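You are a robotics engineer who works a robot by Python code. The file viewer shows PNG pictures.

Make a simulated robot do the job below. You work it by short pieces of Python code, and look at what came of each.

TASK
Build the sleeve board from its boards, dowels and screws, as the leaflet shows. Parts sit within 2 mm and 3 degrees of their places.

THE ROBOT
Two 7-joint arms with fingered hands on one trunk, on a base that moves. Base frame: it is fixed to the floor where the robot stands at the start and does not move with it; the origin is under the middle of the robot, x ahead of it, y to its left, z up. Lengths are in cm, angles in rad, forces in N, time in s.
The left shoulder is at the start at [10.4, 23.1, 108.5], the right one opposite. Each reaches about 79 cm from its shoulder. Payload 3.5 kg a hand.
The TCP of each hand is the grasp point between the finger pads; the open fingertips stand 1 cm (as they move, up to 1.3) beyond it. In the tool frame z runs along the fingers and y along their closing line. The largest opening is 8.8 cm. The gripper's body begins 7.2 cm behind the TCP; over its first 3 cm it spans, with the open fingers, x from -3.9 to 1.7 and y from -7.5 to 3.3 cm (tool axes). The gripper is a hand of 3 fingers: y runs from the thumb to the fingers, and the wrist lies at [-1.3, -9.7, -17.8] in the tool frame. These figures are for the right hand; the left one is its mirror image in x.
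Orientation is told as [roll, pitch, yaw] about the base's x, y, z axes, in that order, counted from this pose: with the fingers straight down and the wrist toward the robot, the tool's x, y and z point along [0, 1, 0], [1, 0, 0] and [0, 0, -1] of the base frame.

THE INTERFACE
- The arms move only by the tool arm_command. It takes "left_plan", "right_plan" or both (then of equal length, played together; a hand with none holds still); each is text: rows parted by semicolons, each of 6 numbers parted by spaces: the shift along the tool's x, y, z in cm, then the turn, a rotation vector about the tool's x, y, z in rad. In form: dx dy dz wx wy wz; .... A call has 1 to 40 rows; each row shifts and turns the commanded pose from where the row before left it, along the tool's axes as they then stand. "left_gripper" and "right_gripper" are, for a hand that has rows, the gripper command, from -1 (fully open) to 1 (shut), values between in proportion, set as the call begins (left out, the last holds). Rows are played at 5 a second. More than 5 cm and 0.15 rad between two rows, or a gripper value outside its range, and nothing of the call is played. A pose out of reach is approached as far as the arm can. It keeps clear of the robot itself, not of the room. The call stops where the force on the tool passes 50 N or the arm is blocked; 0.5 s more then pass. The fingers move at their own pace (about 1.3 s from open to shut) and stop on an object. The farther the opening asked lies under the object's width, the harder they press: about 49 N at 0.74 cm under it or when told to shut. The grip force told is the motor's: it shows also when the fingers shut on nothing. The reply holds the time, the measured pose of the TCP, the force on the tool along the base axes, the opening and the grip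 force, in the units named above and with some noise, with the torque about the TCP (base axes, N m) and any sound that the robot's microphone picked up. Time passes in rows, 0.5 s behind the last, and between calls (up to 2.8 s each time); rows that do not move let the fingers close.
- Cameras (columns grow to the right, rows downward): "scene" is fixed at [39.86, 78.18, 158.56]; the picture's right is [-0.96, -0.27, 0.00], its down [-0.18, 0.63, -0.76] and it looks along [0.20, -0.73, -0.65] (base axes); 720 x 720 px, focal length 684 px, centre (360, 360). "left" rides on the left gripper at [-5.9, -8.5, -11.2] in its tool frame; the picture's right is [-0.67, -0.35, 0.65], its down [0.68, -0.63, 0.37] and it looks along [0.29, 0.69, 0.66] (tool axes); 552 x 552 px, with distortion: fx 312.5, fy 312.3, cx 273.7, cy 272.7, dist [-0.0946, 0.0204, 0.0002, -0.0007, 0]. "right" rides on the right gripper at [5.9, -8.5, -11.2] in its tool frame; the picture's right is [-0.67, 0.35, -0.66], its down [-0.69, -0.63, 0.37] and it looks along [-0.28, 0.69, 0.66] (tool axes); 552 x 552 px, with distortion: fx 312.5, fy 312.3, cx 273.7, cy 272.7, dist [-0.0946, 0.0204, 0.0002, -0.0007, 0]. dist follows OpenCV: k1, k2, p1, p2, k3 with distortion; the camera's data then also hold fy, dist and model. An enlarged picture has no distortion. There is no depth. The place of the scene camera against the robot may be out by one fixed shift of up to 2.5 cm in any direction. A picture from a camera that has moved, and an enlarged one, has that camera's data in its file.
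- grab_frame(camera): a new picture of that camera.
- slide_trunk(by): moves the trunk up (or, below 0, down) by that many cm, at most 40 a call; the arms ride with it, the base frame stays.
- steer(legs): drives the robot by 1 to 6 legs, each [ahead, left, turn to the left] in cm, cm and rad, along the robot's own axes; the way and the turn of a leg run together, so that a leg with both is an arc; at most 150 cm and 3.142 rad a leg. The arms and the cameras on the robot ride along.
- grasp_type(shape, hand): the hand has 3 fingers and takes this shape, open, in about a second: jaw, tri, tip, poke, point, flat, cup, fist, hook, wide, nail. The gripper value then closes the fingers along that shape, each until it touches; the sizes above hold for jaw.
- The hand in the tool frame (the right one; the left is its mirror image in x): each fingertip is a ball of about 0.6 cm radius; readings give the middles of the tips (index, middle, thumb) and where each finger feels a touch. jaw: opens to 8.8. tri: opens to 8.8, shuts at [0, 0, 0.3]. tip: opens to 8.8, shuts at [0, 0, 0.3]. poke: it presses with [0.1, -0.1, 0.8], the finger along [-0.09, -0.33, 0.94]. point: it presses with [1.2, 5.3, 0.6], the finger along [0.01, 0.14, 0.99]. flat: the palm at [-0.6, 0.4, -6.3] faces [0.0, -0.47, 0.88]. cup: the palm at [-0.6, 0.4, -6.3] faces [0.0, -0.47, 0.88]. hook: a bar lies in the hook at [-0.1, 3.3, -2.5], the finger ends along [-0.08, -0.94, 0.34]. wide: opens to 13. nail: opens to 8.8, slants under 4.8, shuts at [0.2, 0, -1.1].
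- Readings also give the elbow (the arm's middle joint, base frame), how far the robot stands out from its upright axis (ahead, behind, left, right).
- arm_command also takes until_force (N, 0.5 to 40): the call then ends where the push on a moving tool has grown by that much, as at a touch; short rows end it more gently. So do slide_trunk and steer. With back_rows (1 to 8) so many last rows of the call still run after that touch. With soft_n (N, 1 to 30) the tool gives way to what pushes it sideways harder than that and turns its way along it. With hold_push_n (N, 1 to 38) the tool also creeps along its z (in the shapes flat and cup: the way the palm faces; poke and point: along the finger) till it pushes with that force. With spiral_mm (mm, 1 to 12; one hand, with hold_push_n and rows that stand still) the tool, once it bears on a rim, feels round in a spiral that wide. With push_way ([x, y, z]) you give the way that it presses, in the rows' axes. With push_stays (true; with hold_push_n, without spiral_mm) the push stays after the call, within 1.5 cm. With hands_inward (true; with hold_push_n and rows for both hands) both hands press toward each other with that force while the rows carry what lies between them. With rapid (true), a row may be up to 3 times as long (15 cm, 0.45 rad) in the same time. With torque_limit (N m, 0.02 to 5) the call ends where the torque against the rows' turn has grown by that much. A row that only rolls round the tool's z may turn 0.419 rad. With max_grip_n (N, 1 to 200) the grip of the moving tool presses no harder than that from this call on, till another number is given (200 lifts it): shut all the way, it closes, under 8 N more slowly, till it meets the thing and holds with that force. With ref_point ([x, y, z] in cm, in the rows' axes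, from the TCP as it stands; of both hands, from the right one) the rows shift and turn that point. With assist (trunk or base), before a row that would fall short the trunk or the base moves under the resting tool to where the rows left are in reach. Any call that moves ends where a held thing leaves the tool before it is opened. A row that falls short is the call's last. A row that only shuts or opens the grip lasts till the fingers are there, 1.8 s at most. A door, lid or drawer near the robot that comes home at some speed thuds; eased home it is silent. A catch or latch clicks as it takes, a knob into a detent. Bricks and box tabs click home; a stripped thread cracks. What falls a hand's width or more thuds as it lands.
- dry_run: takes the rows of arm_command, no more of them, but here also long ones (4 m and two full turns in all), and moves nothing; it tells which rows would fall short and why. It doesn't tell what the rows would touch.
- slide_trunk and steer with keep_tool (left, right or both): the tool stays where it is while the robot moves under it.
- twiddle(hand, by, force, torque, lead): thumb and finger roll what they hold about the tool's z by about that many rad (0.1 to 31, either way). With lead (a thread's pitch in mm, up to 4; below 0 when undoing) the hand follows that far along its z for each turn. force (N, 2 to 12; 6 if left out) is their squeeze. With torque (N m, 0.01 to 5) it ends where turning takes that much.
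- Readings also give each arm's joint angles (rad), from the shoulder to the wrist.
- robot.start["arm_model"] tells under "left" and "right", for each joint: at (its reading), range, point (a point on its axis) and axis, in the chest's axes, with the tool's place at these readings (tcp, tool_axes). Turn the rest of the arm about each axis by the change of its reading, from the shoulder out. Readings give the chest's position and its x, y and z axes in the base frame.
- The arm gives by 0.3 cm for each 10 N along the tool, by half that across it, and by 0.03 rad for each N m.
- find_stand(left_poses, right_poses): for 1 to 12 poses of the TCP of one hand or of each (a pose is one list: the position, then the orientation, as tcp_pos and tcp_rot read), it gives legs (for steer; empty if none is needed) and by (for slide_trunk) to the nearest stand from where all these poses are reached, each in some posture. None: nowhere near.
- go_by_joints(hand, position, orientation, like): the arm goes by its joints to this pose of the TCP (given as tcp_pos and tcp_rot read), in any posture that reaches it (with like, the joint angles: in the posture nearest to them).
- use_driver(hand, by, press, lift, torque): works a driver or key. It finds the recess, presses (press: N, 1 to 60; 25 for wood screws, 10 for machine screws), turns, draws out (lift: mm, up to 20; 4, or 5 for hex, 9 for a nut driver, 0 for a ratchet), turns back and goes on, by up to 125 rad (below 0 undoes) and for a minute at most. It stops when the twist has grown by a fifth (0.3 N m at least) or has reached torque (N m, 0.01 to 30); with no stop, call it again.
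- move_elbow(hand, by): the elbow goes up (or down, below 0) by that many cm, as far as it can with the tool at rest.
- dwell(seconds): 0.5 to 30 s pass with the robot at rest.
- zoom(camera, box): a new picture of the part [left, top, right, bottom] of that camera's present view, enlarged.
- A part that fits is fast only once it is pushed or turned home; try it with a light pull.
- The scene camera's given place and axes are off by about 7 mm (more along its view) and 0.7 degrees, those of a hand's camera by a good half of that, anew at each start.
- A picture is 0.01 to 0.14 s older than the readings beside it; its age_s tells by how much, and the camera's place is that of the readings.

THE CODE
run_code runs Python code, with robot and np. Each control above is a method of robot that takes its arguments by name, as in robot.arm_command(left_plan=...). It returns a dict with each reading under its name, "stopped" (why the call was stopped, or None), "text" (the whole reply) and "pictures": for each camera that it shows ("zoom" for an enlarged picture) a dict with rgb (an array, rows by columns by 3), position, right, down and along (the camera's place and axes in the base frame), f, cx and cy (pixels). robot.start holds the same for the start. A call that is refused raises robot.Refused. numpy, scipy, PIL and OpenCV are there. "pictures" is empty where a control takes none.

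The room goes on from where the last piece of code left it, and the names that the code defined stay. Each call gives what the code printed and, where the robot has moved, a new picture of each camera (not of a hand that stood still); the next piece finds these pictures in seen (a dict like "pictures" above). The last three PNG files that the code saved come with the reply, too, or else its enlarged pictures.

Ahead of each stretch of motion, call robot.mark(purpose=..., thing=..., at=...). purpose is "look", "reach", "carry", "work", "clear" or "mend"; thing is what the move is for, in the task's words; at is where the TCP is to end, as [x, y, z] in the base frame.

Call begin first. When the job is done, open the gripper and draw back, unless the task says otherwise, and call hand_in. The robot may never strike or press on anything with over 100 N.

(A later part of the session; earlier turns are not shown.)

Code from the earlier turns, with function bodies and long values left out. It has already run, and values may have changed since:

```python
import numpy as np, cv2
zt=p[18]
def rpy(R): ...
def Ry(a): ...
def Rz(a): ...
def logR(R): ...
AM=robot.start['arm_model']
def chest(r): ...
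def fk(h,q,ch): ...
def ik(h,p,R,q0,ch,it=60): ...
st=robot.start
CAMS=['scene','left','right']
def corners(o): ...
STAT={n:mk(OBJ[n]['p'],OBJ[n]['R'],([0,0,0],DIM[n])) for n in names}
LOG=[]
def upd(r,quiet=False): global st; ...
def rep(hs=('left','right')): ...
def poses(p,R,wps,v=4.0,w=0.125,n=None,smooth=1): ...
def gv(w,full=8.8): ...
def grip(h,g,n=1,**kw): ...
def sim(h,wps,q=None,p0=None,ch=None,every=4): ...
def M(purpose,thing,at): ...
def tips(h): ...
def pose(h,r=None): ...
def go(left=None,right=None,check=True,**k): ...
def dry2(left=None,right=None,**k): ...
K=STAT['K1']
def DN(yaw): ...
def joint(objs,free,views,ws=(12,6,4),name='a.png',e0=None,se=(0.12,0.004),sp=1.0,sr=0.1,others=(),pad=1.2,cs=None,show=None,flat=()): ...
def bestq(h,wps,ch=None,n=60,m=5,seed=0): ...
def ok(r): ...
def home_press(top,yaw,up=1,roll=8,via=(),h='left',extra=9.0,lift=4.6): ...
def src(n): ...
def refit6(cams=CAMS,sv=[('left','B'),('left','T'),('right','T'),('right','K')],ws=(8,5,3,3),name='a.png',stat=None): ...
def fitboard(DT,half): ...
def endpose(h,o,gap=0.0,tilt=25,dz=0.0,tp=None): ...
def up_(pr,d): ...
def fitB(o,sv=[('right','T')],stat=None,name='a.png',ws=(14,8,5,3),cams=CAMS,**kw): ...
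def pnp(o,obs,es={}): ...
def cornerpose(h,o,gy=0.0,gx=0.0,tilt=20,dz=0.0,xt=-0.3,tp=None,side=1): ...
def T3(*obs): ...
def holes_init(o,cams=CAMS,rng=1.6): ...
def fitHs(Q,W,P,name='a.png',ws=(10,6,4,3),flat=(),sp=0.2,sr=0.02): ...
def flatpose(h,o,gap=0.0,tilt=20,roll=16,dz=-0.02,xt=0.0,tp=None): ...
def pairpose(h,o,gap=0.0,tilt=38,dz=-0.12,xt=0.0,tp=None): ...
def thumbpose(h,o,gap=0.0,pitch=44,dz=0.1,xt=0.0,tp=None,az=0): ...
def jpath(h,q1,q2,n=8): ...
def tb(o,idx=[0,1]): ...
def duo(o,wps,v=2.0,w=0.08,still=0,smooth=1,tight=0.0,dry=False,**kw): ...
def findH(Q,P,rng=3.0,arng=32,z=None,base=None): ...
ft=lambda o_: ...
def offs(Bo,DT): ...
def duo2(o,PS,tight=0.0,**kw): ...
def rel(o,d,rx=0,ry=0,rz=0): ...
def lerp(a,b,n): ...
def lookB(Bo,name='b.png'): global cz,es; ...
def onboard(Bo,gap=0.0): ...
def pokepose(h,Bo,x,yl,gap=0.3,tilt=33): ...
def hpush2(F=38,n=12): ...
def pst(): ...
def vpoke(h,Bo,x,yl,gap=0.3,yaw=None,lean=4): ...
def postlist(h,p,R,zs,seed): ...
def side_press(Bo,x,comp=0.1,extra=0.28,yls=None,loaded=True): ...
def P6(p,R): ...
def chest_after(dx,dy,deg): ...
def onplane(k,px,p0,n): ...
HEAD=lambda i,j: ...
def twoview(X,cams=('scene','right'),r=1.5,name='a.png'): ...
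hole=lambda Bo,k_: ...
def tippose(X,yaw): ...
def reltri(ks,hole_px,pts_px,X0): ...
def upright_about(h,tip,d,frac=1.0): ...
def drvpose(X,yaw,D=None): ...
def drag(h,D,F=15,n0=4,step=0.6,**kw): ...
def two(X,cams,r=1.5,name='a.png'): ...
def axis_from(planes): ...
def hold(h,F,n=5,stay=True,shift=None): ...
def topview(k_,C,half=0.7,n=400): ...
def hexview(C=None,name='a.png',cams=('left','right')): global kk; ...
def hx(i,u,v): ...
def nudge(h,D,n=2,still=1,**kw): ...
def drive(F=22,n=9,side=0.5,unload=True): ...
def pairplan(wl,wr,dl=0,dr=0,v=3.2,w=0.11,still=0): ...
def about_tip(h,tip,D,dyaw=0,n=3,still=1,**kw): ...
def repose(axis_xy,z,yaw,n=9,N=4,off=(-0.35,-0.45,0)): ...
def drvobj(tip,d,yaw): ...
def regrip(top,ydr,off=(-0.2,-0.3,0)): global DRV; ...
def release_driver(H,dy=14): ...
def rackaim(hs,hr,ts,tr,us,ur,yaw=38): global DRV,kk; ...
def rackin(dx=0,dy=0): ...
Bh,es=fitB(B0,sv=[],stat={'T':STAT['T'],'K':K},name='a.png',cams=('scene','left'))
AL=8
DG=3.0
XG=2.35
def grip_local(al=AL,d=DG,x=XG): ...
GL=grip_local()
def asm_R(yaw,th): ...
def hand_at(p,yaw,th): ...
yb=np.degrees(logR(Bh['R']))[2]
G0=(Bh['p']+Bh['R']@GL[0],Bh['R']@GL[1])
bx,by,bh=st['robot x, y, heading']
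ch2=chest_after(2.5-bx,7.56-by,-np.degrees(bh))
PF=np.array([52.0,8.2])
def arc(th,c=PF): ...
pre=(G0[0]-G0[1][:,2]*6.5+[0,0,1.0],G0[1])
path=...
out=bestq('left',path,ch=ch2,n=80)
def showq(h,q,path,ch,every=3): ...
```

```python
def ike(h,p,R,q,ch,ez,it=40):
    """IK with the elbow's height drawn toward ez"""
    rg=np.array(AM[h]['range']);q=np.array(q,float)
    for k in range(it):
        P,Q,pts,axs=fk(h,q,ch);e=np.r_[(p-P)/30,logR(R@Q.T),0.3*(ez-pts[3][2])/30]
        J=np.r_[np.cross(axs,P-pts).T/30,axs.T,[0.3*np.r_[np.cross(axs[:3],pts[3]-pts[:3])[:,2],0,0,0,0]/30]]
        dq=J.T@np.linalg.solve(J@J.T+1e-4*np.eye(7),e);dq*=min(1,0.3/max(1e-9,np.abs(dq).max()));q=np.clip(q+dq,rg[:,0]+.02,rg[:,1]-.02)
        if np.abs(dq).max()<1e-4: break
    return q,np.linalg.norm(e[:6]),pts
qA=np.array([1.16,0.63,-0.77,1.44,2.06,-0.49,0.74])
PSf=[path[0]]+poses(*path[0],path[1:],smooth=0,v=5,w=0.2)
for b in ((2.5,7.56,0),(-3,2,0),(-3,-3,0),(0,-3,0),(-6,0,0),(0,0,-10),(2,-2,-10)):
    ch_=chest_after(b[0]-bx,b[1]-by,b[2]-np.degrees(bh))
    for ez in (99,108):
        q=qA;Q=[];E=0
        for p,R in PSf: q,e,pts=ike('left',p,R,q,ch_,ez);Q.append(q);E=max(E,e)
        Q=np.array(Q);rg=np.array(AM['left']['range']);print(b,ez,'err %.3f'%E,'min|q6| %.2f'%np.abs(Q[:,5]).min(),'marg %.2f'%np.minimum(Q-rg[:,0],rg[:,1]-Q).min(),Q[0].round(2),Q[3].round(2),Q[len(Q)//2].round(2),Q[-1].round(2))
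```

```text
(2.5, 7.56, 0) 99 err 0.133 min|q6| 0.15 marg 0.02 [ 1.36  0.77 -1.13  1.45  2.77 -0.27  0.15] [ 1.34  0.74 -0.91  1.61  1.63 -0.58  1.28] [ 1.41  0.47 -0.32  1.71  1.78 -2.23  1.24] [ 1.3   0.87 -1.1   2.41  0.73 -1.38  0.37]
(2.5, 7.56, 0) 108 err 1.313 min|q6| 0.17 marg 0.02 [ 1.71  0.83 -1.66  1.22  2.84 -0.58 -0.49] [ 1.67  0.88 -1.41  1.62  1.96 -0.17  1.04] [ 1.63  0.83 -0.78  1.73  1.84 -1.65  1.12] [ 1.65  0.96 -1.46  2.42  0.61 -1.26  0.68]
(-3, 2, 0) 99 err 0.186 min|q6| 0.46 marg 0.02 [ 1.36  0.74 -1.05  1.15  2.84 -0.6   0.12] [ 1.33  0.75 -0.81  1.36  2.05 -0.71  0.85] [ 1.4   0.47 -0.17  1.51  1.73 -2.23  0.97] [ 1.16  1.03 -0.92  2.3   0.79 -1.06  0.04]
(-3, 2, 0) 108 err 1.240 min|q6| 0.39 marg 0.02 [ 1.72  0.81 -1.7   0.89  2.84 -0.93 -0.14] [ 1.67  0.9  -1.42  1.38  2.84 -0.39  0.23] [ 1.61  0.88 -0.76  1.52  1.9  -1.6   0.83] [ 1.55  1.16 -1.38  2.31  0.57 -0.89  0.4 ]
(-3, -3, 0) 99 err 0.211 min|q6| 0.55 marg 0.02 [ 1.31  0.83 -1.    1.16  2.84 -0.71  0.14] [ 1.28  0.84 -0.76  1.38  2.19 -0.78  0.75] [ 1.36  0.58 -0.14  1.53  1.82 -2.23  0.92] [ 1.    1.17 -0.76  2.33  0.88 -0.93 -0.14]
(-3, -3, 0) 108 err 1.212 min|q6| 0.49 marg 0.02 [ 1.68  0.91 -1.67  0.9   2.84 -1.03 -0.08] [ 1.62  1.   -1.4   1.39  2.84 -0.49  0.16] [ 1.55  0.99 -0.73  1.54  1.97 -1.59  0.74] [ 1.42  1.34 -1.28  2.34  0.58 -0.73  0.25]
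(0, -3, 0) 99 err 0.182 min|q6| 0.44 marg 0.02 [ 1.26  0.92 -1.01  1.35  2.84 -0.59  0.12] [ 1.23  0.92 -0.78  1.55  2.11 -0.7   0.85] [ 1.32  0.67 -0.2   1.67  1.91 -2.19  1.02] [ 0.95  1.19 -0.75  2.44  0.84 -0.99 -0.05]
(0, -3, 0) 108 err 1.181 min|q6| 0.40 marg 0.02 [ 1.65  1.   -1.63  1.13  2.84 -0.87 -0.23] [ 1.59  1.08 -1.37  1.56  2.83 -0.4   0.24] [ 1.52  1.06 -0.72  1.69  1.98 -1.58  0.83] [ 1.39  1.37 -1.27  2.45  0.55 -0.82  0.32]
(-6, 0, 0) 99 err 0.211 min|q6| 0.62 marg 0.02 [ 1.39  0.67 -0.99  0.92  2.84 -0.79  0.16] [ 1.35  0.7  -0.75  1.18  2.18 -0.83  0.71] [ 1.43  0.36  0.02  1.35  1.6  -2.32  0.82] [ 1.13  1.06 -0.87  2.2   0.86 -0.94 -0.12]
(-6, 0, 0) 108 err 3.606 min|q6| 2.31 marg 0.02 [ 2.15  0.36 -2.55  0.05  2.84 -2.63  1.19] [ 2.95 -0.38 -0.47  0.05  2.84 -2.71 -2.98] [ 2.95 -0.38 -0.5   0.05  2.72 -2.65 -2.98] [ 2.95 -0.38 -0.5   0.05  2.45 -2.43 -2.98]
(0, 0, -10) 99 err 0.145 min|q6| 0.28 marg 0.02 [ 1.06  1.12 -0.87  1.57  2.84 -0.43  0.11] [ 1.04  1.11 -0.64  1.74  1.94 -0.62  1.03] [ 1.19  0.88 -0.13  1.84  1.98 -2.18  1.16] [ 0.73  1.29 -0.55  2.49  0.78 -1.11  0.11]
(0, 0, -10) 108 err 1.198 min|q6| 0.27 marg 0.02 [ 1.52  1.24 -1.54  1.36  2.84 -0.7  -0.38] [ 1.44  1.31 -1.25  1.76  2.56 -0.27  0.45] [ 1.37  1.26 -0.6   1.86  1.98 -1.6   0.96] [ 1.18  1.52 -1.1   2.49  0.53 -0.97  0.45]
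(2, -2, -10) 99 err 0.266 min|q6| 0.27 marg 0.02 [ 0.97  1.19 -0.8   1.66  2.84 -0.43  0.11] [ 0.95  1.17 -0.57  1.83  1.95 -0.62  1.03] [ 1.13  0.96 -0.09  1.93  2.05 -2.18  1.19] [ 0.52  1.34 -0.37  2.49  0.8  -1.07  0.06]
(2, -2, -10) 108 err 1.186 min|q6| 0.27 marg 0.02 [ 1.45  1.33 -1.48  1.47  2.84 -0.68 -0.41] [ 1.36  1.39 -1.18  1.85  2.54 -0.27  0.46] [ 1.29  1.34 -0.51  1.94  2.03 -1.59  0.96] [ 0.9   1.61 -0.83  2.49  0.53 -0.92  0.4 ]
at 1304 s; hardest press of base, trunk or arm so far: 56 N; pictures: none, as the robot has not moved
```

```python
for L in LOG:
    if 500<L['clock']<580 or 700<L['clock']<762:
        print(L['clock'],'R',L['right_tcp_pos'],np.degrees(L['right_tcp_rot']).round(),np.round(L['right_joint angles'],1),L['right_elbow'][2],L['right_grip_width'],'| L',L['left_tcp_pos'],np.degrees(L['left_tcp_rot']).round(),np.round(L['left_joint angles'],1),L['left_contact_force'][2])
```

```text
503.0 R [54.12, 4.92, 102.0] [-8. -0. 15.] [ 1.8  0.7 -0.9  1.9  1.9 -2.3  1.9] 110.02 7.74 | L [54.96, 35.05, 105.89] [  -8.  -18. -106.] [ 2.2  1.2 -2.1  1.1 -0.8  2.2  0.7] 0.0
507.6 R [61.57, -11.42, 90.64] [-0. -0. 89.] [ 1.2  0.7 -0.2  1.4  2.2 -2.2 -0.1] 94.89 1.79 | L [54.88, 35.14, 105.92] [  -8.  -18. -106.] [ 2.2  1.2 -2.1  1.1 -0.8  2.2  0.7] 0.0
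520.2 R [61.71, -11.07, 88.79] [-0. -0. 89.] [ 1.2  0.7 -0.2  1.3  2.2 -2.2 -0.2] 94.01 1.79 | L [54.88, 35.16, 105.89] [  -8.  -18. -106.] [ 2.2  1.2 -2.1  1.1 -0.8  2.2  0.7] 0.9
521.7 R [61.76, -11.13, 88.82] [-0.  0. 88.] [ 1.2  0.7 -0.2  1.3  2.2 -2.2 -0.2] 93.88 1.79 | L [54.98, 35.22, 105.77] [  -8.  -18. -106.] [ 2.2  1.2 -2.1  1.1 -0.8  2.2  0.7] -0.1
522.6 R [61.68, -11.07, 88.73] [-0.  0. 88.] [ 1.2  0.7 -0.2  1.3  2.2 -2.2 -0.2] 93.89 0.92 | L [55.03, 35.16, 105.93] [  -8.  -18. -106.] [ 2.2  1.2 -2.1  1.1 -0.8  2.2  0.7] 0.3
524.3 R [61.77, -11.21, 92.73] [ 0. -0. 89.] [ 1.2  0.7 -0.2  1.3  2.3 -2.2 -0.1] 96.82 0.0 | L [55.06, 35.15, 105.94] [  -8.  -18. -106.] [ 2.2  1.2 -2.1  1.1 -0.8  2.2  0.7] 1.3
528.4 R [61.77, -11.19, 92.71] [ 0. -0. 89.] [ 1.2  0.7 -0.2  1.3  2.3 -2.2 -0.1] 96.82 1.77 | L [55.07, 35.14, 105.92] [  -8.  -18. -106.] [ 2.2  1.2 -2.1  1.1 -0.8  2.2  0.7] -0.4
529.7 R [61.7, -11.24, 92.7] [ 0. -0. 89.] [ 1.4  1.  -0.8  1.3  2.4 -1.8 -0.4] 103.84 1.77 | L [55.07, 35.14, 105.9] [  -8.  -18. -106.] [ 2.2  1.2 -2.1  1.1 -0.8  2.2  0.7] 0.1
540.5 R [61.64, -11.31, 87.1] [ 0. -0. 89.] [ 1.3  1.  -0.8  1.4  2.3 -1.6 -0.5] 100.71 1.77 | L [55.1, 35.27, 105.73] [  -8.  -18. -106.] [ 2.2  1.2 -2.1  1.1 -0.8  2.2  0.7] -0.3
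542.2 R [61.66, -11.13, 86.68] [-0. -0. 89.] [ 1.3  1.  -0.8  1.4  2.3 -1.6 -0.5] 100.68 1.83 | L [55.07, 35.28, 105.74] [  -8.  -18. -106.] [ 2.2  1.2 -2.1  1.1 -0.8  2.2  0.7] 0.5
548.1 R [61.63, -11.15, 86.64] [ 0. -0. 89.] [ 1.3  1.  -0.8  1.4  2.3 -1.6 -0.5] 100.59 0.37 | L [55.06, 35.28, 105.74] [  -8.  -18. -106.] [ 2.2  1.2 -2.1  1.1 -0.8  2.2  0.7] -0.6
549.9 R [61.59, -11.3, 90.57] [-0. -0. 89.] [ 1.4  1.  -0.8  1.4  2.4 -1.7 -0.4] 102.61 0.36 | L [55.07, 35.27, 105.75] [  -8.  -18. -106.] [ 2.2  1.2 -2.1  1.1 -0.8  2.2  0.7] -0.5
579.2 R [56.72, 6.15, 99.73] [-88.  -1.  55.] [ 1.6  0.5 -1.3  2.1  0.7 -2.4  0.9] 100.86 0.24 | L [55.04, 35.29, 105.84] [  -8.  -18. -106.] [ 2.2  1.2 -2.1  1.1 -0.8  2.2  0.7] -0.8
700.8 R [52.49, 7.65, 102.32] [ -0. -32.  76.] [ 1.4  1.  -0.8  2.   1.9 -0.8  0. ] 104.16 7.47 | L [55.01, 19.77, 99.6] [  -0.  -48. -104.] [ 1.9  1.2 -1.8  1.4 -0.1  1.5  0.8] -0.8
702.5 R [50.52, -7.18, 100.27] [ -0. -25.  70.] [ 1.1  1.5 -0.6  2.1  2.3 -0.9 -0.2] 106.94 1.6 | L [59.61, 26.93, 96.43] [  -0.  -28. -105.] [ 1.9  1.1 -1.9  1.1 -0.5  1.7  0.8] -0.3
703.4 R [50.51, -7.14, 100.32] [ -0. -25.  70.] [ 1.1  1.5 -0.6  2.1  2.3 -0.9 -0.2] 106.65 1.71 | L [59.39, 26.79, 96.65] [  -0.  -28. -105.] [ 1.9  1.1 -1.9  1.1 -0.5  1.7  0.8] 0.1
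705.7 R [54.74, -20.06, 94.58] [ 0.  0. 40.] [ 1.2  1.6 -0.8  2.   2.  -1.1  0.3] 110.44 1.72 | L [59.38, 26.77, 96.65] [  -0.  -28. -105.] [ 1.9  1.1 -1.9  1.1 -0.5  1.7  0.8] 0.3
707.0 R [54.62, -20.2, 93.05] [ 0. -0. 40.] [ 1.2  1.6 -0.8  2.   2.  -1.1  0.3] 110.29 1.72 | L [59.39, 26.77, 96.65] [  -0.  -28. -105.] [ 1.9  1.1 -1.9  1.1 -0.5  1.7  0.8] -0.2
708.7 R [54.63, -20.2, 93.09] [ 0. -0. 40.] [ 1.2  1.6 -0.8  2.   2.  -1.1  0.3] 110.22 0.0 | L [59.39, 26.79, 96.65] [  -0.  -28. -105.] [ 1.9  1.1 -1.9  1.1 -0.5  1.7  0.8] -0.2
714.2 R [49.73, 8.3, 99.85] [ 0.  0. 40.] [ 1.8  0.9 -1.1  2.1  1.8 -1.6  1.4] 113.2 0.28 | L [59.59, 27.03, 96.56] [  -0.  -28. -105.] [ 1.9  1.1 -1.9  1.1 -0.5  1.7  0.8] 0.5
715.1 R [49.59, 8.18, 99.31] [-1. -1. 40.] [ 1.8  0.9 -1.1  2.1  1.7 -1.6  1.4] 113.14 0.28 | L [59.6, 27.03, 96.56] [  -0.  -28. -105.] [ 1.9  1.1 -1.9  1.1 -0.5  1.7  0.8] 0.5
717.7 R [49.72, 8.41, 98.54] [-1. -1. 40.] [ 1.8  0.9 -1.1  2.1  1.7 -1.6  1.4] 112.52 0.3 | L [59.59, 27.02, 96.56] [  -0.  -28. -105.] [ 1.9  1.1 -1.9  1.1 -0.5  1.7  0.8] 0.6
719.1 R [49.74, 8.42, 98.53] [-1. -1. 40.] [ 1.8  0.9 -1.1  2.1  1.7 -1.6  1.4] 112.52 2.34 | L [59.6, 27.03, 96.56] [  -0.  -28. -105.] [ 1.9  1.1 -1.9  1.1 -0.5  1.7  0.8] -0.4
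723.4 R [49.98, -11.05, 101.45] [  0. -25.  71.] [ 0.9  1.5 -0.3  2.1  2.5 -1.  -0.3] 105.16 2.37 | L [54.24, 4.05, 94.62] [ -0. -28. -60.] [ 2.1  1.  -1.8  2.1  0.3 -0.3  1.8] 0.2
727.1 R [50.06, -11.08, 101.42] [  0. -26.  71.] [ 0.9  1.5 -0.3  2.   2.5 -1.  -0.3] 105.16 2.37 | L [54.34, 4.37, 91.01] [ -1. -27. -60.] [ 1.9  1.  -1.8  2.   0.2 -0.3  1.7] 21.6
730.0 R [50.11, -11.04, 101.45] [ -0. -25.  70.] [ 0.9  1.5 -0.3  2.1  2.5 -1.  -0.3] 105.16 2.37 | L [54.39, 4.58, 94.23] [  0. -28. -60.] [ 2.   1.  -1.8  2.1  0.3 -0.3  1.7] 0.3
731.5 R [50.11, -11.03, 101.44] [ -0. -25.  70.] [ 0.9  1.5 -0.3  2.1  2.5 -1.  -0.3] 105.16 2.37 | L [49.49, 4.24, 92.78] [ -9. -29. -57.] [ 1.9  1.1 -1.7  2.2  0.3 -0.4  1.8] 0.2
734.4 R [49.86, -10.99, 101.52] [ -0. -25.  70.] [ 0.9  1.5 -0.3  2.   2.5 -1.  -0.3] 105.4 2.37 | L [49.46, 4.38, 91.36] [ -7. -28. -58.] [ 1.9  1.1 -1.7  2.2  0.3 -0.4  1.7] 35.6
735.7 R [50.04, -10.98, 101.62] [  0. -25.  71.] [ 0.9  1.5 -0.3  2.1  2.5 -1.  -0.3] 105.55 2.37 | L [49.52, 4.48, 92.61] [ -9. -29. -58.] [ 1.9  1.1 -1.7  2.2  0.3 -0.3  1.7] -0.1
736.9 R [50.04, -10.98, 101.58] [  0. -25.  71.] [ 0.9  1.5 -0.3  2.1  2.5 -1.  -0.3] 105.55 2.37 | L [56.11, 4.63, 93.11] [ -9. -29. -58.] [ 1.9  1.  -1.8  1.9  0.3 -0.1  1.7] 0.4
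740.0 R [50.01, -11.18, 101.44] [ -0. -25.  71.] [ 0.9  1.5 -0.3  2.   2.5 -1.  -0.3] 105.09 2.37 | L [56.32, 4.68, 90.97] [ -8. -27. -58.] [ 1.9  1.  -1.8  1.9  0.3 -0.1  1.6] 36.7
741.6 R [49.88, -11.15, 101.52] [ -0. -25.  71.] [ 0.9  1.5 -0.3  2.   2.5 -1.  -0.3] 105.4 2.37 | L [56.37, 4.73, 90.89] [ -8. -27. -58.] [ 1.9  1.  -1.8  1.9  0.3 -0.1  1.6] 43.1
743.3 R [50.04, -10.92, 101.6] [ -0. -25.  71.] [ 0.9  1.5 -0.3  2.1  2.5 -1.  -0.3] 105.53 2.37 | L [56.17, 4.75, 94.22] [ -9. -29. -58.] [ 2.   1.  -1.8  1.9  0.3 -0.1  1.6] -0.2
744.5 R [50.06, -10.97, 101.55] [  0. -25.  70.] [ 0.9  1.5 -0.3  2.1  2.5 -1.  -0.3] 105.53 2.37 | L [55.57, 4.99, 92.03] [-11. -24. -59.] [ 2.   1.  -1.9  1.9  0.4 -0.   1.6] 0.1
746.9 R [49.79, -11.11, 101.49] [ -0. -25.  70.] [ 0.9  1.5 -0.3  2.   2.5 -1.  -0.3] 105.16 2.37 | L [55.54, 5.05, 91.09] [ -9. -23. -59.] [ 2.   1.  -1.9  1.9  0.4 -0.   1.6] 38.7
748.1 R [49.81, -11.14, 101.49] [ -0. -25.  70.] [ 0.9  1.5 -0.3  2.   2.5 -1.  -0.3] 105.5 2.37 | L [55.59, 5.08, 90.58] [-10. -22. -59.] [ 2.   1.  -1.9  1.9  0.4 -0.   1.6] 38.5
749.4 R [50.03, -10.92, 101.5] [  0. -25.  70.] [ 0.9  1.5 -0.3  2.1  2.5 -1.  -0.3] 105.51 2.37 | L [55.4, 5.24, 93.78] [-11. -24. -59.] [ 2.1  1.  -1.9  1.9  0.4  0.   1.6] 0.2
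750.9 R [50.04, -10.91, 101.45] [ -0. -25.  71.] [ 0.9  1.5 -0.3  2.1  2.5 -1.  -0.3] 105.48 2.37 | L [48.98, 4.86, 92.07] [-10. -26. -57.] [ 1.9  1.1 -1.7  2.2  0.4 -0.3  1.7] -0.4
753.5 R [49.87, -11.09, 101.42] [ -0. -25.  70.] [ 0.9  1.5 -0.3  2.   2.5 -1.  -0.3] 105.33 2.37 | L [49.04, 4.98, 90.68] [ -9. -24. -58.] [ 1.9  1.1 -1.8  2.2  0.4 -0.3  1.7] 36.6
755.2 R [50.23, -11.04, 101.44] [  0. -25.  70.] [ 0.9  1.5 -0.3  2.   2.5 -1.  -0.3] 105.07 2.37 | L [49.35, 5.03, 90.85] [ -9. -23. -58.] [ 2.   1.1 -1.8  2.2  0.4 -0.3  1.7] 9.9
756.8 R [49.84, -11.03, 101.52] [  0. -25.  71.] [ 0.9  1.5 -0.3  2.1  2.5 -1.  -0.3] 105.07 2.37 | L [49.2, 5.11, 95.17] [ -9. -24. -58.] [ 2.1  1.1 -1.8  2.2  0.5 -0.3  1.6] -0.5
760.8 R [70.56, 8.2, 94.95] [27.  0. -1.] [ 1.7  0.7 -1.1  1.3  1.5 -1.2  1.6] 106.93 7.11 | L [53.96, 19.11, 104.87] [-10. -24. -43.] [ 2.8  1.3 -2.6  2.1  0.4  0.1  1.9] 0.1
761.7 R [70.56, 8.19, 94.95] [27.  0. -1.] [ 1.7  0.7 -1.1  1.3  1.5 -1.2  1.6] 106.93 7.11 | L [53.99, 19.13, 104.9] [-10. -24. -43.] [ 2.8  1.3 -2.6  2.1  0.4  0.1  1.9] 0.6
at 1304 s; hardest press of base, trunk or arm so far: 56 N; pictures: none, as the robot has not moved
```

```python
AL=12;DG=3.5;GL=grip_local(AL,DG,XG)
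pr,Rr=pose('right');pl,Rl=pose('left')
wr=[(pr-Rr[:,2]*7.5,Rr,2.0),(np.array([80,-11.5,114.5]),DN(48)),(np.array([66,-17,115]),DN(84))]
wl=[(pl+[0,0,3.5],Rl,1.5),(np.array([64,12,105]),Rl),(np.array([65,27,104]),Rz(6)@Rl)]
a,good=pairplan(wl,wr,v=3.5)
M('clear','electric driver',wr[-1][0])
if good:
    ok(upd(robot.arm_command(**a)))
    bx,by,bh=st['robot x, y, heading'];dx,dy=0-bx,6-by;hm=bh/2
    M('reach','sleeve board',G0[0])
    ok(upd(robot.steer(legs=[[dx*np.cos(hm)+dy*np.sin(hm),-dx*np.sin(hm)+dy*np.cos(hm),-bh]])));print(st['robot x, y, heading'])
```

```text
14 every row is in reach
t 1307.5 stopped: None
  left [65.19, 26.72, 103.13] [ -6.7 -21.8 -98.2] F [-0.3, 0.2, 0.3] M [0.01, -0.01, 0.03] w 0.0 gf 0.1 elb [42.62, 48.05, 112.32] q [ 1.86  0.74 -1.28  0.94 -1.06  1.9   1.23]
  right [66.1, -16.93, 114.95] [-0.1 -0.1 83.8] F [-0.4, -0.7, -0.9] M [-0.04, -0.01, 0.02] w 6.87 gf 0.0 elb [43.19, -36.23, 118.08] q [ 1.89  1.79 -1.09  1.49 -1.45  2.05  1.66]
  | left joints allow a turn about the tool's z of: [0.349, -1.222]
  | right joints allow a turn about the tool's z of: [1.047, -0.698]
  | hardest press of base, trunk or arm so far: 56 N
  | stops so far: 6, the hardest at 54 N
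t 1309.4 stopped: None
  left [56.18, 9.98, 103.09] [  -6.8  -21.7 -113.8] F [-0.1, -0.5, -0.7] M [-0.02, 0.0, -0.02] w 0.0 gf 0.1 elb [40.05, 36.59, 112.2] q [ 1.86  0.74 -1.28  0.94 -1.06  1.9   1.23]
  right [45.33, -32.41, 114.76] [-0.1 -0.2 68.2] F [-0.3, -0.2, 0.9] M [-0.05, -0.03, -0.01] w 6.87 gf 0.1 elb [18.12, -44.75, 118.14] q [ 1.89  1.79 -1.09  1.49 -1.45  2.05  1.66]
  | hardest press of base, trunk or arm so far: 56 N
  | stops so far: 6, the hardest at 54 N
[0.8, 6.28, 0.002]
at 1309 s; hardest press of base, trunk or arm so far: 56 N; pictures: scene, right, left
```

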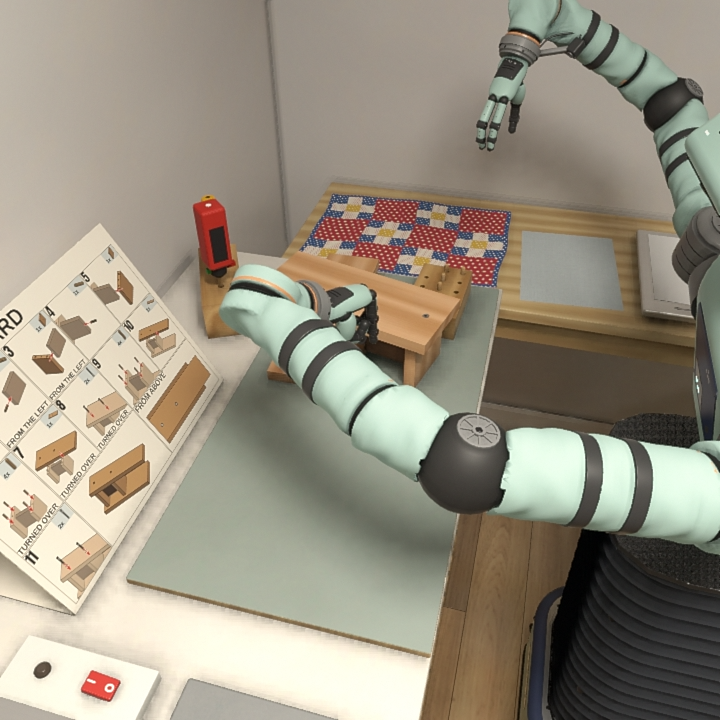

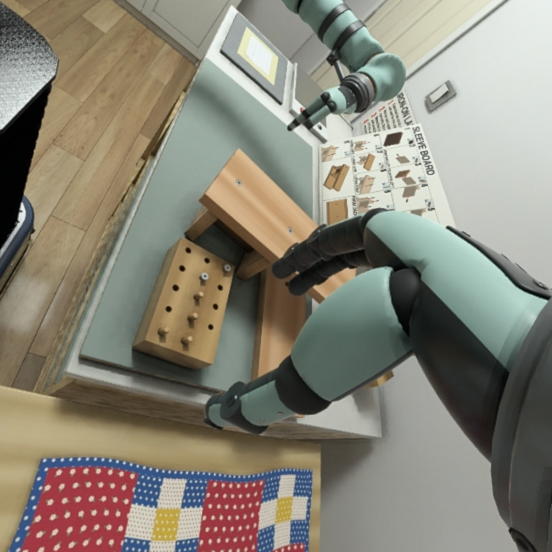

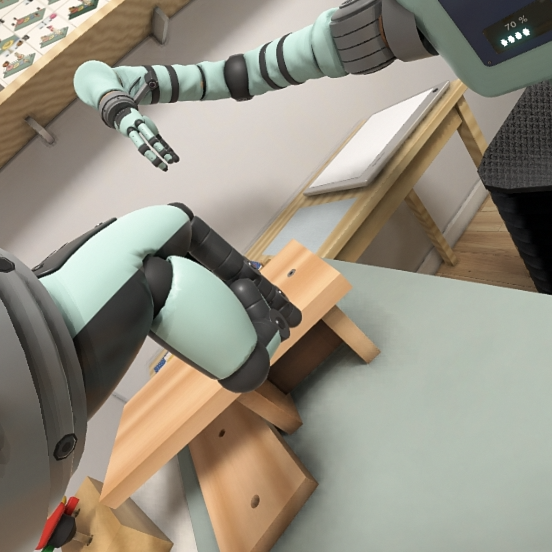

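```python
def mkA(Bo):
    """board with its two posts as one body, in the board's frame"""
    return dict(p=Bo['p'].copy(),R=Bo['R'].copy(),boxes=[(np.zeros(3),np.array([6.5,15,0.9])),(np.array([0,12.1,-5.4]),np.array([5,0.9,4.5])),(np.array([0,1.3,-5.4]),np.array([5,0.9,4.5]))])
T0=dict(STAT['T'],p=STAT['T']['p']+[0.4,0,0])
O,es=joint({'A':mkA(Bh),'T':T0,'K':K},['A','T'],[(c_,n_) for c_ in CAMS for n_ in 'AT']+[('right','K')],ws=(14,8,5,3),se=(0.09,0.002),name='a.png',flat=('T',))
A=O['A'];STAT['T']=O['T'];Bh=dict(Bh,p=A['p'],R=A['R']);print(np.degrees(logR(A['R'])),np.degrees(logR(O['T']['R'])))
yb=np.degrees(logR(A['R']))[2];A['R']=Rz(yb);A['p'][2]=zt+9.9
G0=(A['p']+A['R']@GL[0],A['R']@GL[1]);print(G0)
ch=chest(st)
pre=(G0[0]-G0[1][:,2]*8+[0,0,1.2],G0[1])
for ez in (95,97,99): print(ez,[ike('left',*P_,qA,ch,ez)[0].round(2) for P_ in (pre,G0)])
```

```text
A [62.859 -6.454 97.071] d [ 0.025 -0.021 -0.026] drot [-0.02  0.05  0.1 ] sd [0.01  0.021 0.016] [0.09 0.06 0.06]
T [ 69.637 -10.16   88.078] d [0.027 0.001 0.   ] drot [-0.   -0.    0.57] sd [0.032 1.    1.   ] [5.73 5.73 0.09]
 e left [-0.092 -0.042 -0.046] [-0.1 -1.   0.1]
 e right [ 0.023 -0.068  0.008] [-1.2  0.7  0.6]
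  [('s:A', 11, 0.18), ('s:T', 0, None), ('l:A', 14, 0.07), ('l:T', 3, 0.12), ('r:A', 12, 0.18), ('r:T', 3, 0.15), ('r:K', 9, 0.3)]
[-0.049  0.124 76.024] [0.    0.    1.377]
(array([62.165, -3.859, 92.675]), array([[ 0.05 ,  0.97 , -0.236],
       [ 0.202, -0.242, -0.949],
       [-0.978,  0.   , -0.208]]))
95 [array([ 1.21,  0.67, -0.76,  1.36,  2.16, -0.59,  0.68]), array([ 1.28,  0.56, -0.95,  1.34,  2.03, -0.36,  0.71])]
97 [array([ 1.27,  0.73, -0.89,  1.37,  2.32, -0.5 ,  0.56]), array([ 1.35,  0.61, -1.08,  1.35,  2.26, -0.27,  0.54])]
99 [array([ 1.34,  0.78, -1.03,  1.37,  2.53, -0.43,  0.4 ]), array([ 1.42,  0.64, -1.2 ,  1.35,  2.62, -0.21,  0.23])]
at 1309 s; hardest press of base, trunk or arm so far: 56 N; pictures: a.png
```

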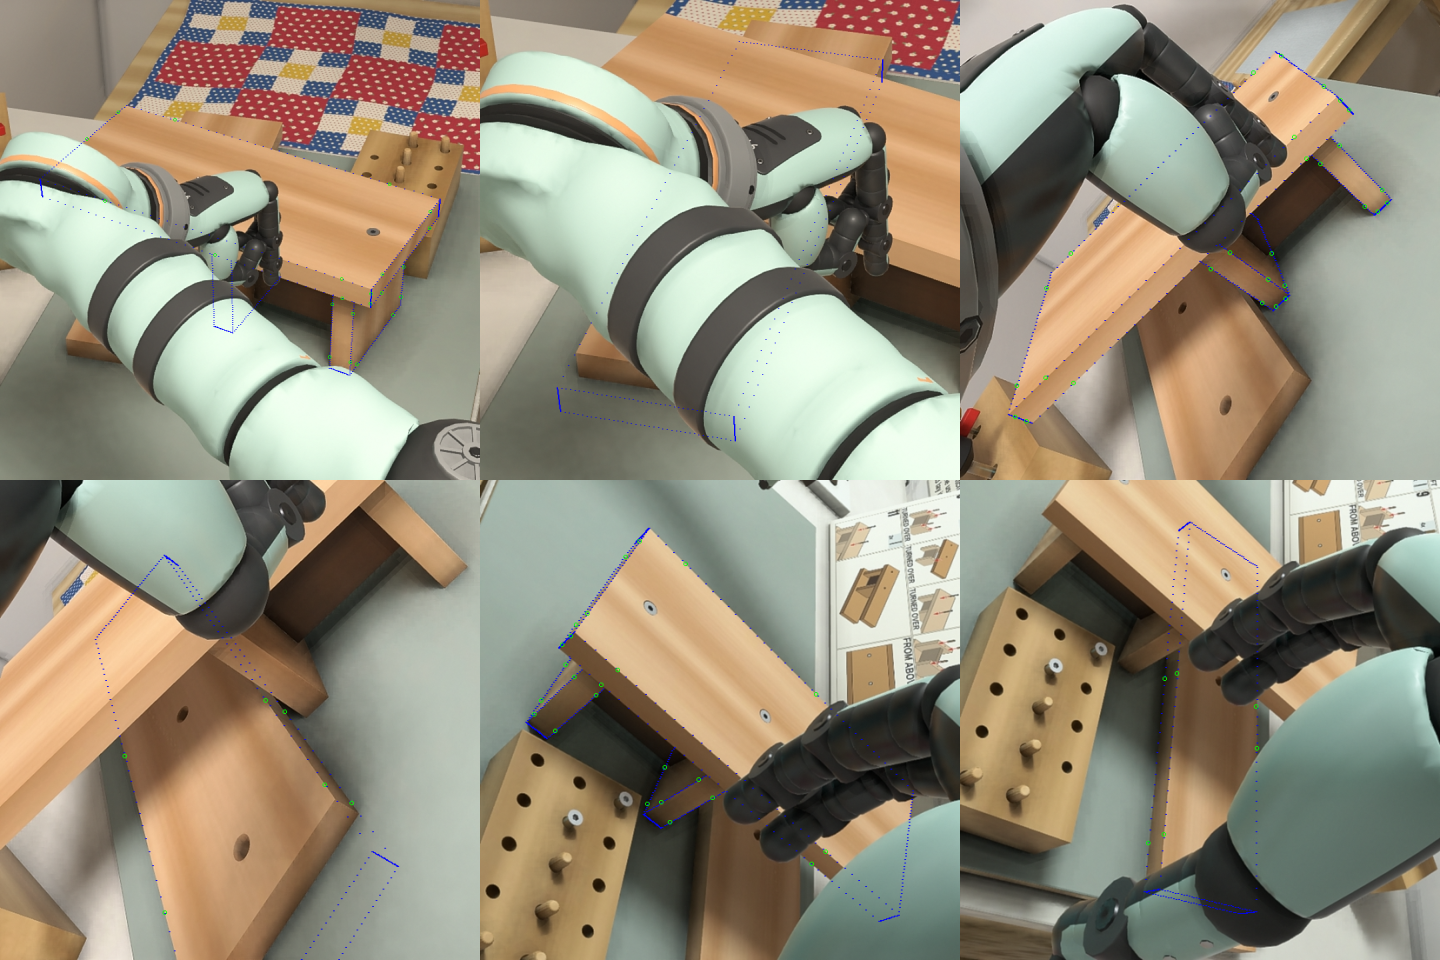

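```python
T0=dict(STAT['T'],p=STAT['T']['p']+[0,-3.2,0])
O,es=joint({'A':A,'T':T0,'K':K},['T'],[(c_,n_) for c_ in CAMS for n_ in 'AT']+[('right','K')],ws=(20,14,8,5,3),se=(0.09,0.002),name='a.png',flat=('T',))
STAT['T']=O['T'];print(np.degrees(logR(O['T']['R'])))
qpre=ike('left',*pre,qA,ch,96)[0]
jpath('left',np.array(st['left_joint angles']),qpre,10)
```

```text
T [ 69.701 -13.11   88.078] d [0.064 0.25  0.   ] drot [ 0.    0.   -0.04] sd [0.012 0.012 1.   ] [5.73 5.73 0.05]
 e left [-0.103 -0.048 -0.025] [-0.3 -0.7  0.7]
 e right [ 0.012 -0.06   0.01 ] [-1.1  1.   0.7]
  [('s:A', 11, 0.17), ('s:T', 6, 0.18), ('l:A', 14, 0.2), ('l:T', 6, 0.08), ('r:A', 12, 0.13), ('r:T', 4, 0.24), ('r:K', 9, 0.29)]
[0.    0.    1.335]
   [[54, 5, 105], [58, 15, 101], [57, 23, 111]] elb [ 40.  37. 113.] wr [ 65.  23. 116.]
   [[54, 2, 109], [58, 9, 102], [57, 21, 109]] elb [ 40.  37. 111.] wr [ 65.  23. 114.]
   [[57, 0, 113], [60, 5, 104], [57, 18, 108]] elb [ 40.  37. 109.] wr [ 65.  22. 112.]
   [[61, 0, 117], [62, 3, 107], [57, 16, 108]] elb [ 40.  38. 107.] wr [ 64.  22. 109.]
   [[66, 1, 119], [65, 3, 109], [57, 15, 108]] elb [ 40.  38. 106.] wr [ 64.  22. 107.]
   [[71, 4, 119], [68, 4, 108], [58, 14, 108]] elb [ 40.  39. 104.] wr [ 63.  22. 106.]
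   [[76, 6, 115], [70, 5, 106], [60, 14, 108]] elb [ 39.  39. 102.] wr [ 62.  22. 104.]
   [[78, 7, 110], [70, 5, 102], [60, 14, 107]] elb [ 39.  40. 101.] wr [ 62.  22. 102.]
   [[78, 6, 103], [68, 5, 99], [60, 14, 106]] elb [38. 40. 99.] wr [ 61.  23. 101.]
   [[75, 4, 98], [64, 4, 96], [60, 14, 104]] elb [38. 41. 98.] wr [60. 23. 99.]
   [[69, 2, 95], [59, 4, 95], [58, 15, 104]] elb [37. 41. 96.] wr [59. 23. 98.]
at 1309 s; hardest press of base, trunk or arm so far: 56 N; pictures: a.png
```

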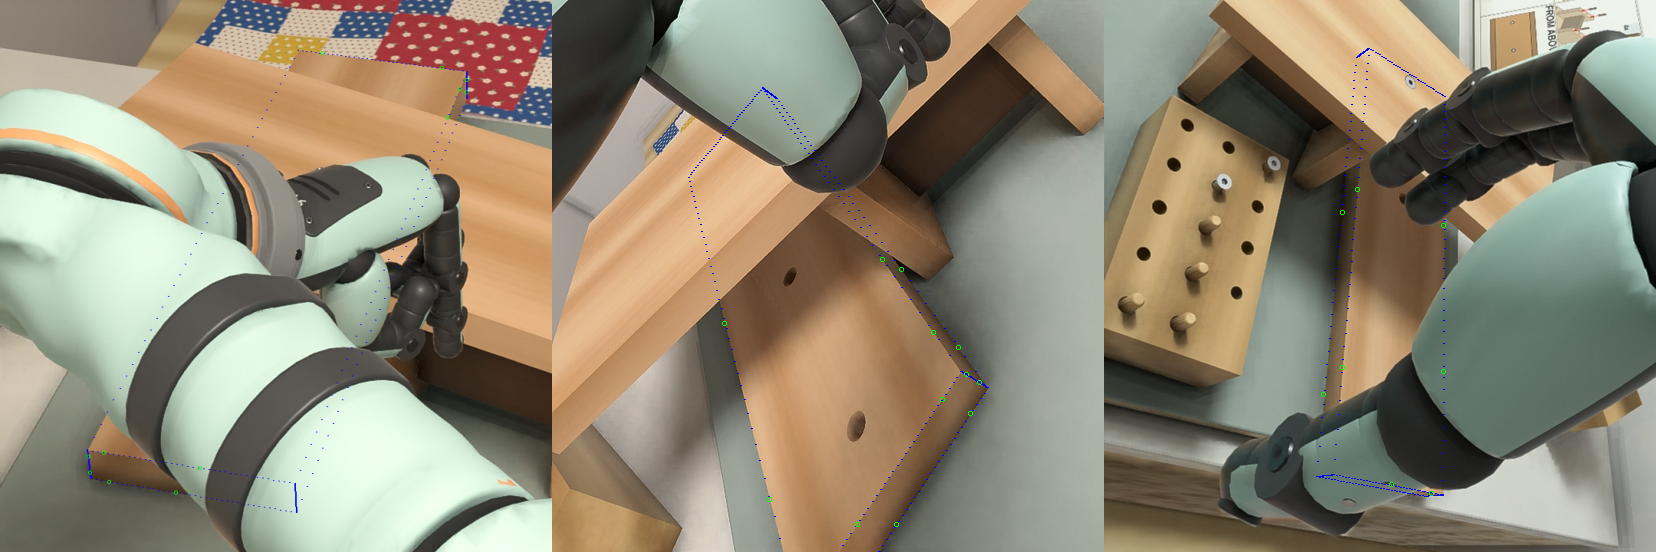

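```python
pre=(G0[0]-G0[1][:,2]*9.5+[0,0,1.0],G0[1]);qpre=ike('left',*pre,qA,ch,96)[0];print(pre[0],qpre.round(2))
M('reach','sleeve board',G0[0])
r=ok(upd(robot.go_by_joints(hand='left',position=list(pre[0]),orientation=list(rpy(pre[1])),like=list(qpre))))
r=upd(robot.grasp_type(shape='jaw',hand='left'),True)
def arc(th,c=PF):
    v=Ry(-th)@np.array([-6.5-GL[0][0],0,0.9-GL[0][2]]);return np.array([c[0]+6.5,c[1],zt])-v
path=[G0,hand_at(G0[0]+[-0.5,4,3],yb,10),hand_at([59.5,8,103],yb-5,50),hand_at([57.5,11,103],yb-30,85),hand_at([57,9,101],10,112),hand_at(arc(130)+[0,0,1],0,130),hand_at(arc(155),0,134),hand_at(arc(180),0,136)]
print(dry2(left=path))
```

```text
[64.409  5.158 95.65 ] [ 1.23  0.72 -0.81  1.35  2.28 -0.58  0.6 ]
t 1312.8 stopped: None
  left [64.38, 5.14, 95.7] [-77.8   0.1 -14. ] F [0.2, -0.7, 0.2] M [-0.05, -0.03, -0.01] w 0.0 gf 0.3 elb [36.36, 42.39, 95.98] q [ 1.22  0.72 -0.78  1.37  2.22 -0.6   0.66]
  right [45.3, -32.41, 114.79] [-0.1 -0.2 68.2] F [0.0, -0.3, -0.5] M [0.04, -0.01, 0.0] w 6.87 gf 0.0 elb [18.12, -44.75, 118.14] q [ 1.89  1.79 -1.08  1.49 -1.45  2.05  1.66]
  | hardest press of base, trunk or arm so far: 56 N
  | stops so far: 6, the hardest at 54 N
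every row is in reach
left fingertips at the last pose, as now bent (base frame): [[49.6, 3.3, 91.9], [50.4, 3.3, 93.0], [49.8, 13.1, 92.3]]
at 1314 s; hardest press of base, trunk or arm so far: 56 N; pictures: scene, left
```

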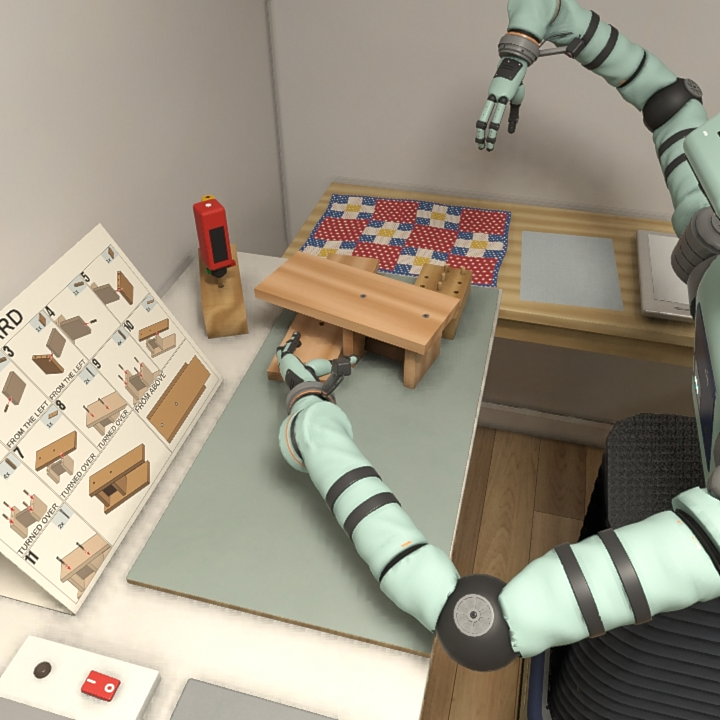

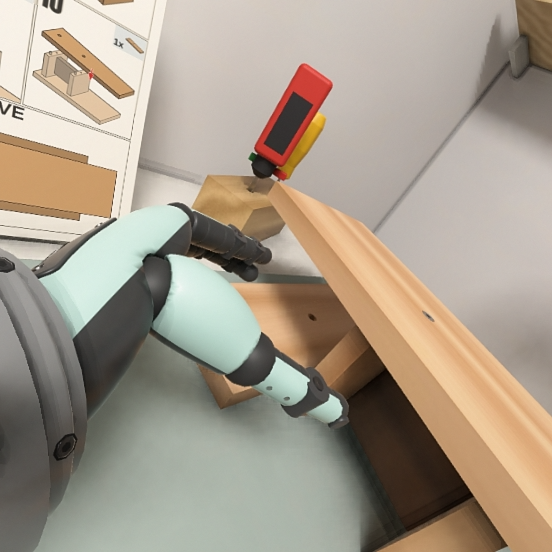

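```python
M('reach','sleeve board',G0[0])
ok(go(left=[(G0[0]-G0[1][:,2]*6.5,G0[1]),(G0[0]-G0[1][:,2]*3.5,G0[1])],lg=gv(4.4),v=1.3,quiet=True))
r=go(left=[G0],v=0.5,smooth=0,until_force=5);print(G0[0],st['left_fingertips'])
print((tips('left')-A['p'])@A['R'])
```

```text
rows 8
t 1317.7 stopped: None
  left [62.07, -3.99, 92.73] [-77.8   0.2 -14. ] F [0.6, 0.1, -0.8] M [0.02, -0.03, 0.0] w 4.29 gf 0.1 elb [38.05, 37.55, 95.25] q [ 1.3   0.58 -0.98  1.37  1.99 -0.34  0.76]
  | left joints allow a turn about the tool's z of: [1.222, -1.745]
  | hardest press of base, trunk or arm so far: 56 N
  | stops so far: 6, the hardest at 54 N
[62.165 -3.859 92.675] [[-0.55, 2.75, 0.37], [0.8, 2.77, 0.37], [0.02, -2.82, 0.1]]
[[ 1.722 -1.391 -3.897]
 [ 2.008 -1.406 -5.216]
 [ 2.107  4.181 -4.375]]
at 1318 s; hardest press of base, trunk or arm so far: 56 N; pictures: scene, left
```

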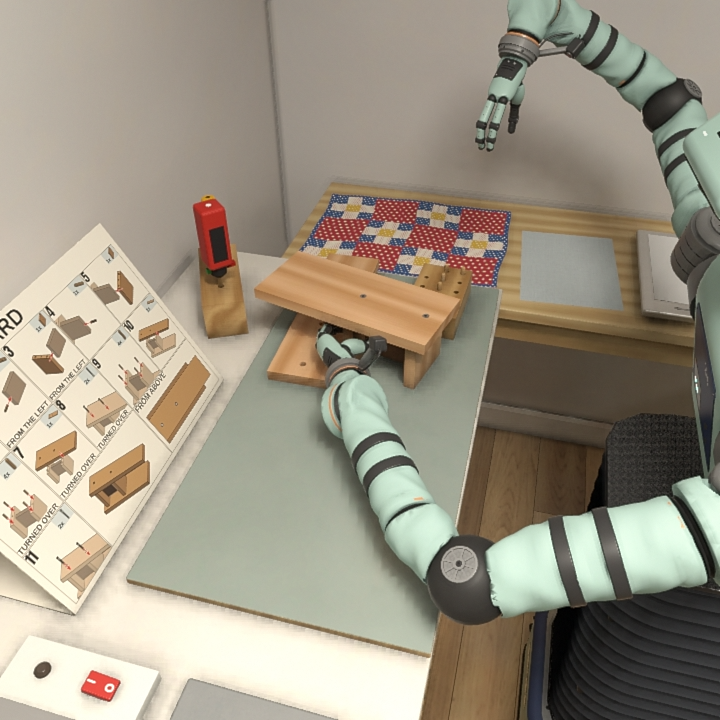

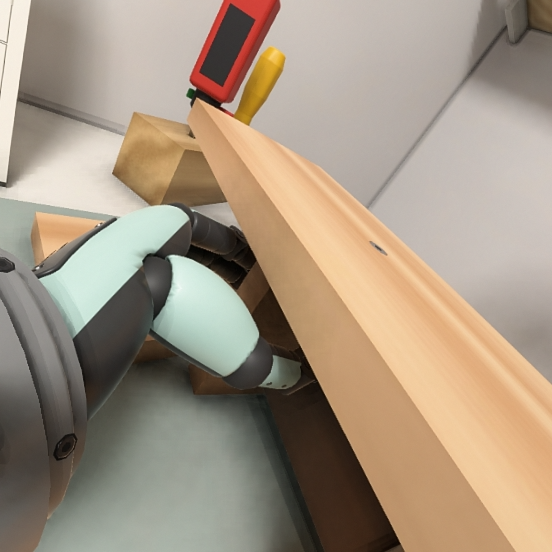

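```python
grip('left',1,4,max_grip_n=32)
M('carry','sleeve board',arc(180))
nudge('left',[0,0.3,1.3],n=4,still=1);rep(('left',));print(st['left_fingertips'])
def fitA(A0,cams=('scene','right'),name='a.png',ws=(20,14,8,5,3),sv=[('right','K'),('right','T')],**kw):
    global es
    O,es=joint({'A':A0,'T':STAT['T'],'K':K},['A'],[(c_,'A') for c_ in cams]+[s for s in sv if s[0] in cams],ws=ws,se=(0.09,0.002),name=name,**kw)
    a=O['A'];ay=a['R'][:,1];yw=np.degrees(np.arctan2(-ay[0],ay[1]));Rr=Rz(-yw)@a['R'];th=np.degrees(np.arctan2(Rr[2,0],Rr[0,0]));print('yaw %.1f roll %.1f pitch %.1f lowest %.2f'%(yw,th,np.degrees(np.arcsin(ay[2])),corners(a)[:,2].min()-zt));return a
A1=fitA(dict(A,p=A['p']+[0,0.3,1.1]))
```

```text
t 1320.6 stopped: None
  left [62.08, -3.99, 92.68] [-77.8   0.3 -13.9] F [0.9, 0.1, 0.1] M [0.01, 0.0, 0.04] w 1.06 gf 31.9 elb [38.29, 37.43, 95.72] q [ 1.3   0.58 -0.98  1.37  1.99 -0.33  0.77]
  | left_touch: [[-0.34, 0.85, 0.27], [0.72, 0.93, 0.32], [-0.03, -0.9, 0.17]]
  | left joints allow a turn about the tool's z of: [1.222, -1.745]
  | hardest press of base, trunk or arm so far: 56 N
  | stops so far: 6, the hardest at 54 N
  tips [[-0.4, 1.2, 0.31], [0.74, 1.22, 0.32], [-0.14, -1.15, 0.22]]
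t 1321.8 stopped: None
  left [62.12, -3.78, 94.08] [-77.5   0.3 -13.9] F [-0.9, -0.4, -6.3] M [0.12, 0.0, 0.02] w 0.94 gf 31.7 elb [38.15, 38.1, 96.77] q [ 1.34  0.62 -1.    1.4   1.97 -0.32  0.83]
  | left_touch: [[-0.51, 0.79, 0.27], [1.01, 0.77, 0.3], [0.21, -0.96, 0.19]]
  | left joints allow a turn about the tool's z of: [1.222, -1.745]
  | hardest press of base, trunk or arm so far: 56 N
  | stops so far: 6, the hardest at 54 N
[[-0.47, 1.06, 0.27], [1.02, 1.1, 0.24], [0.09, -1.34, 0.22]]
A [62.762 -5.978 97.804] d [-0.097  0.176 -0.372] drot [ 4.14 -1.05 -0.34] sd [0.02  0.031 0.028] [0.22 0.11 0.1 ]
 e right [ 0.044 -0.032  0.088] [-1.5  0.7  0.8]
  [('s:A', 8, 1.15), ('r:A', 10, 0.4), ('r:K', 9, 0.36), ('r:T', 3, 0.13)]
yaw 75.7 roll 4.3 pitch -0.0 lowest 0.38
at 1322 s; hardest press of base, trunk or arm so far: 56 N; pictures: scene, left, a.png
```

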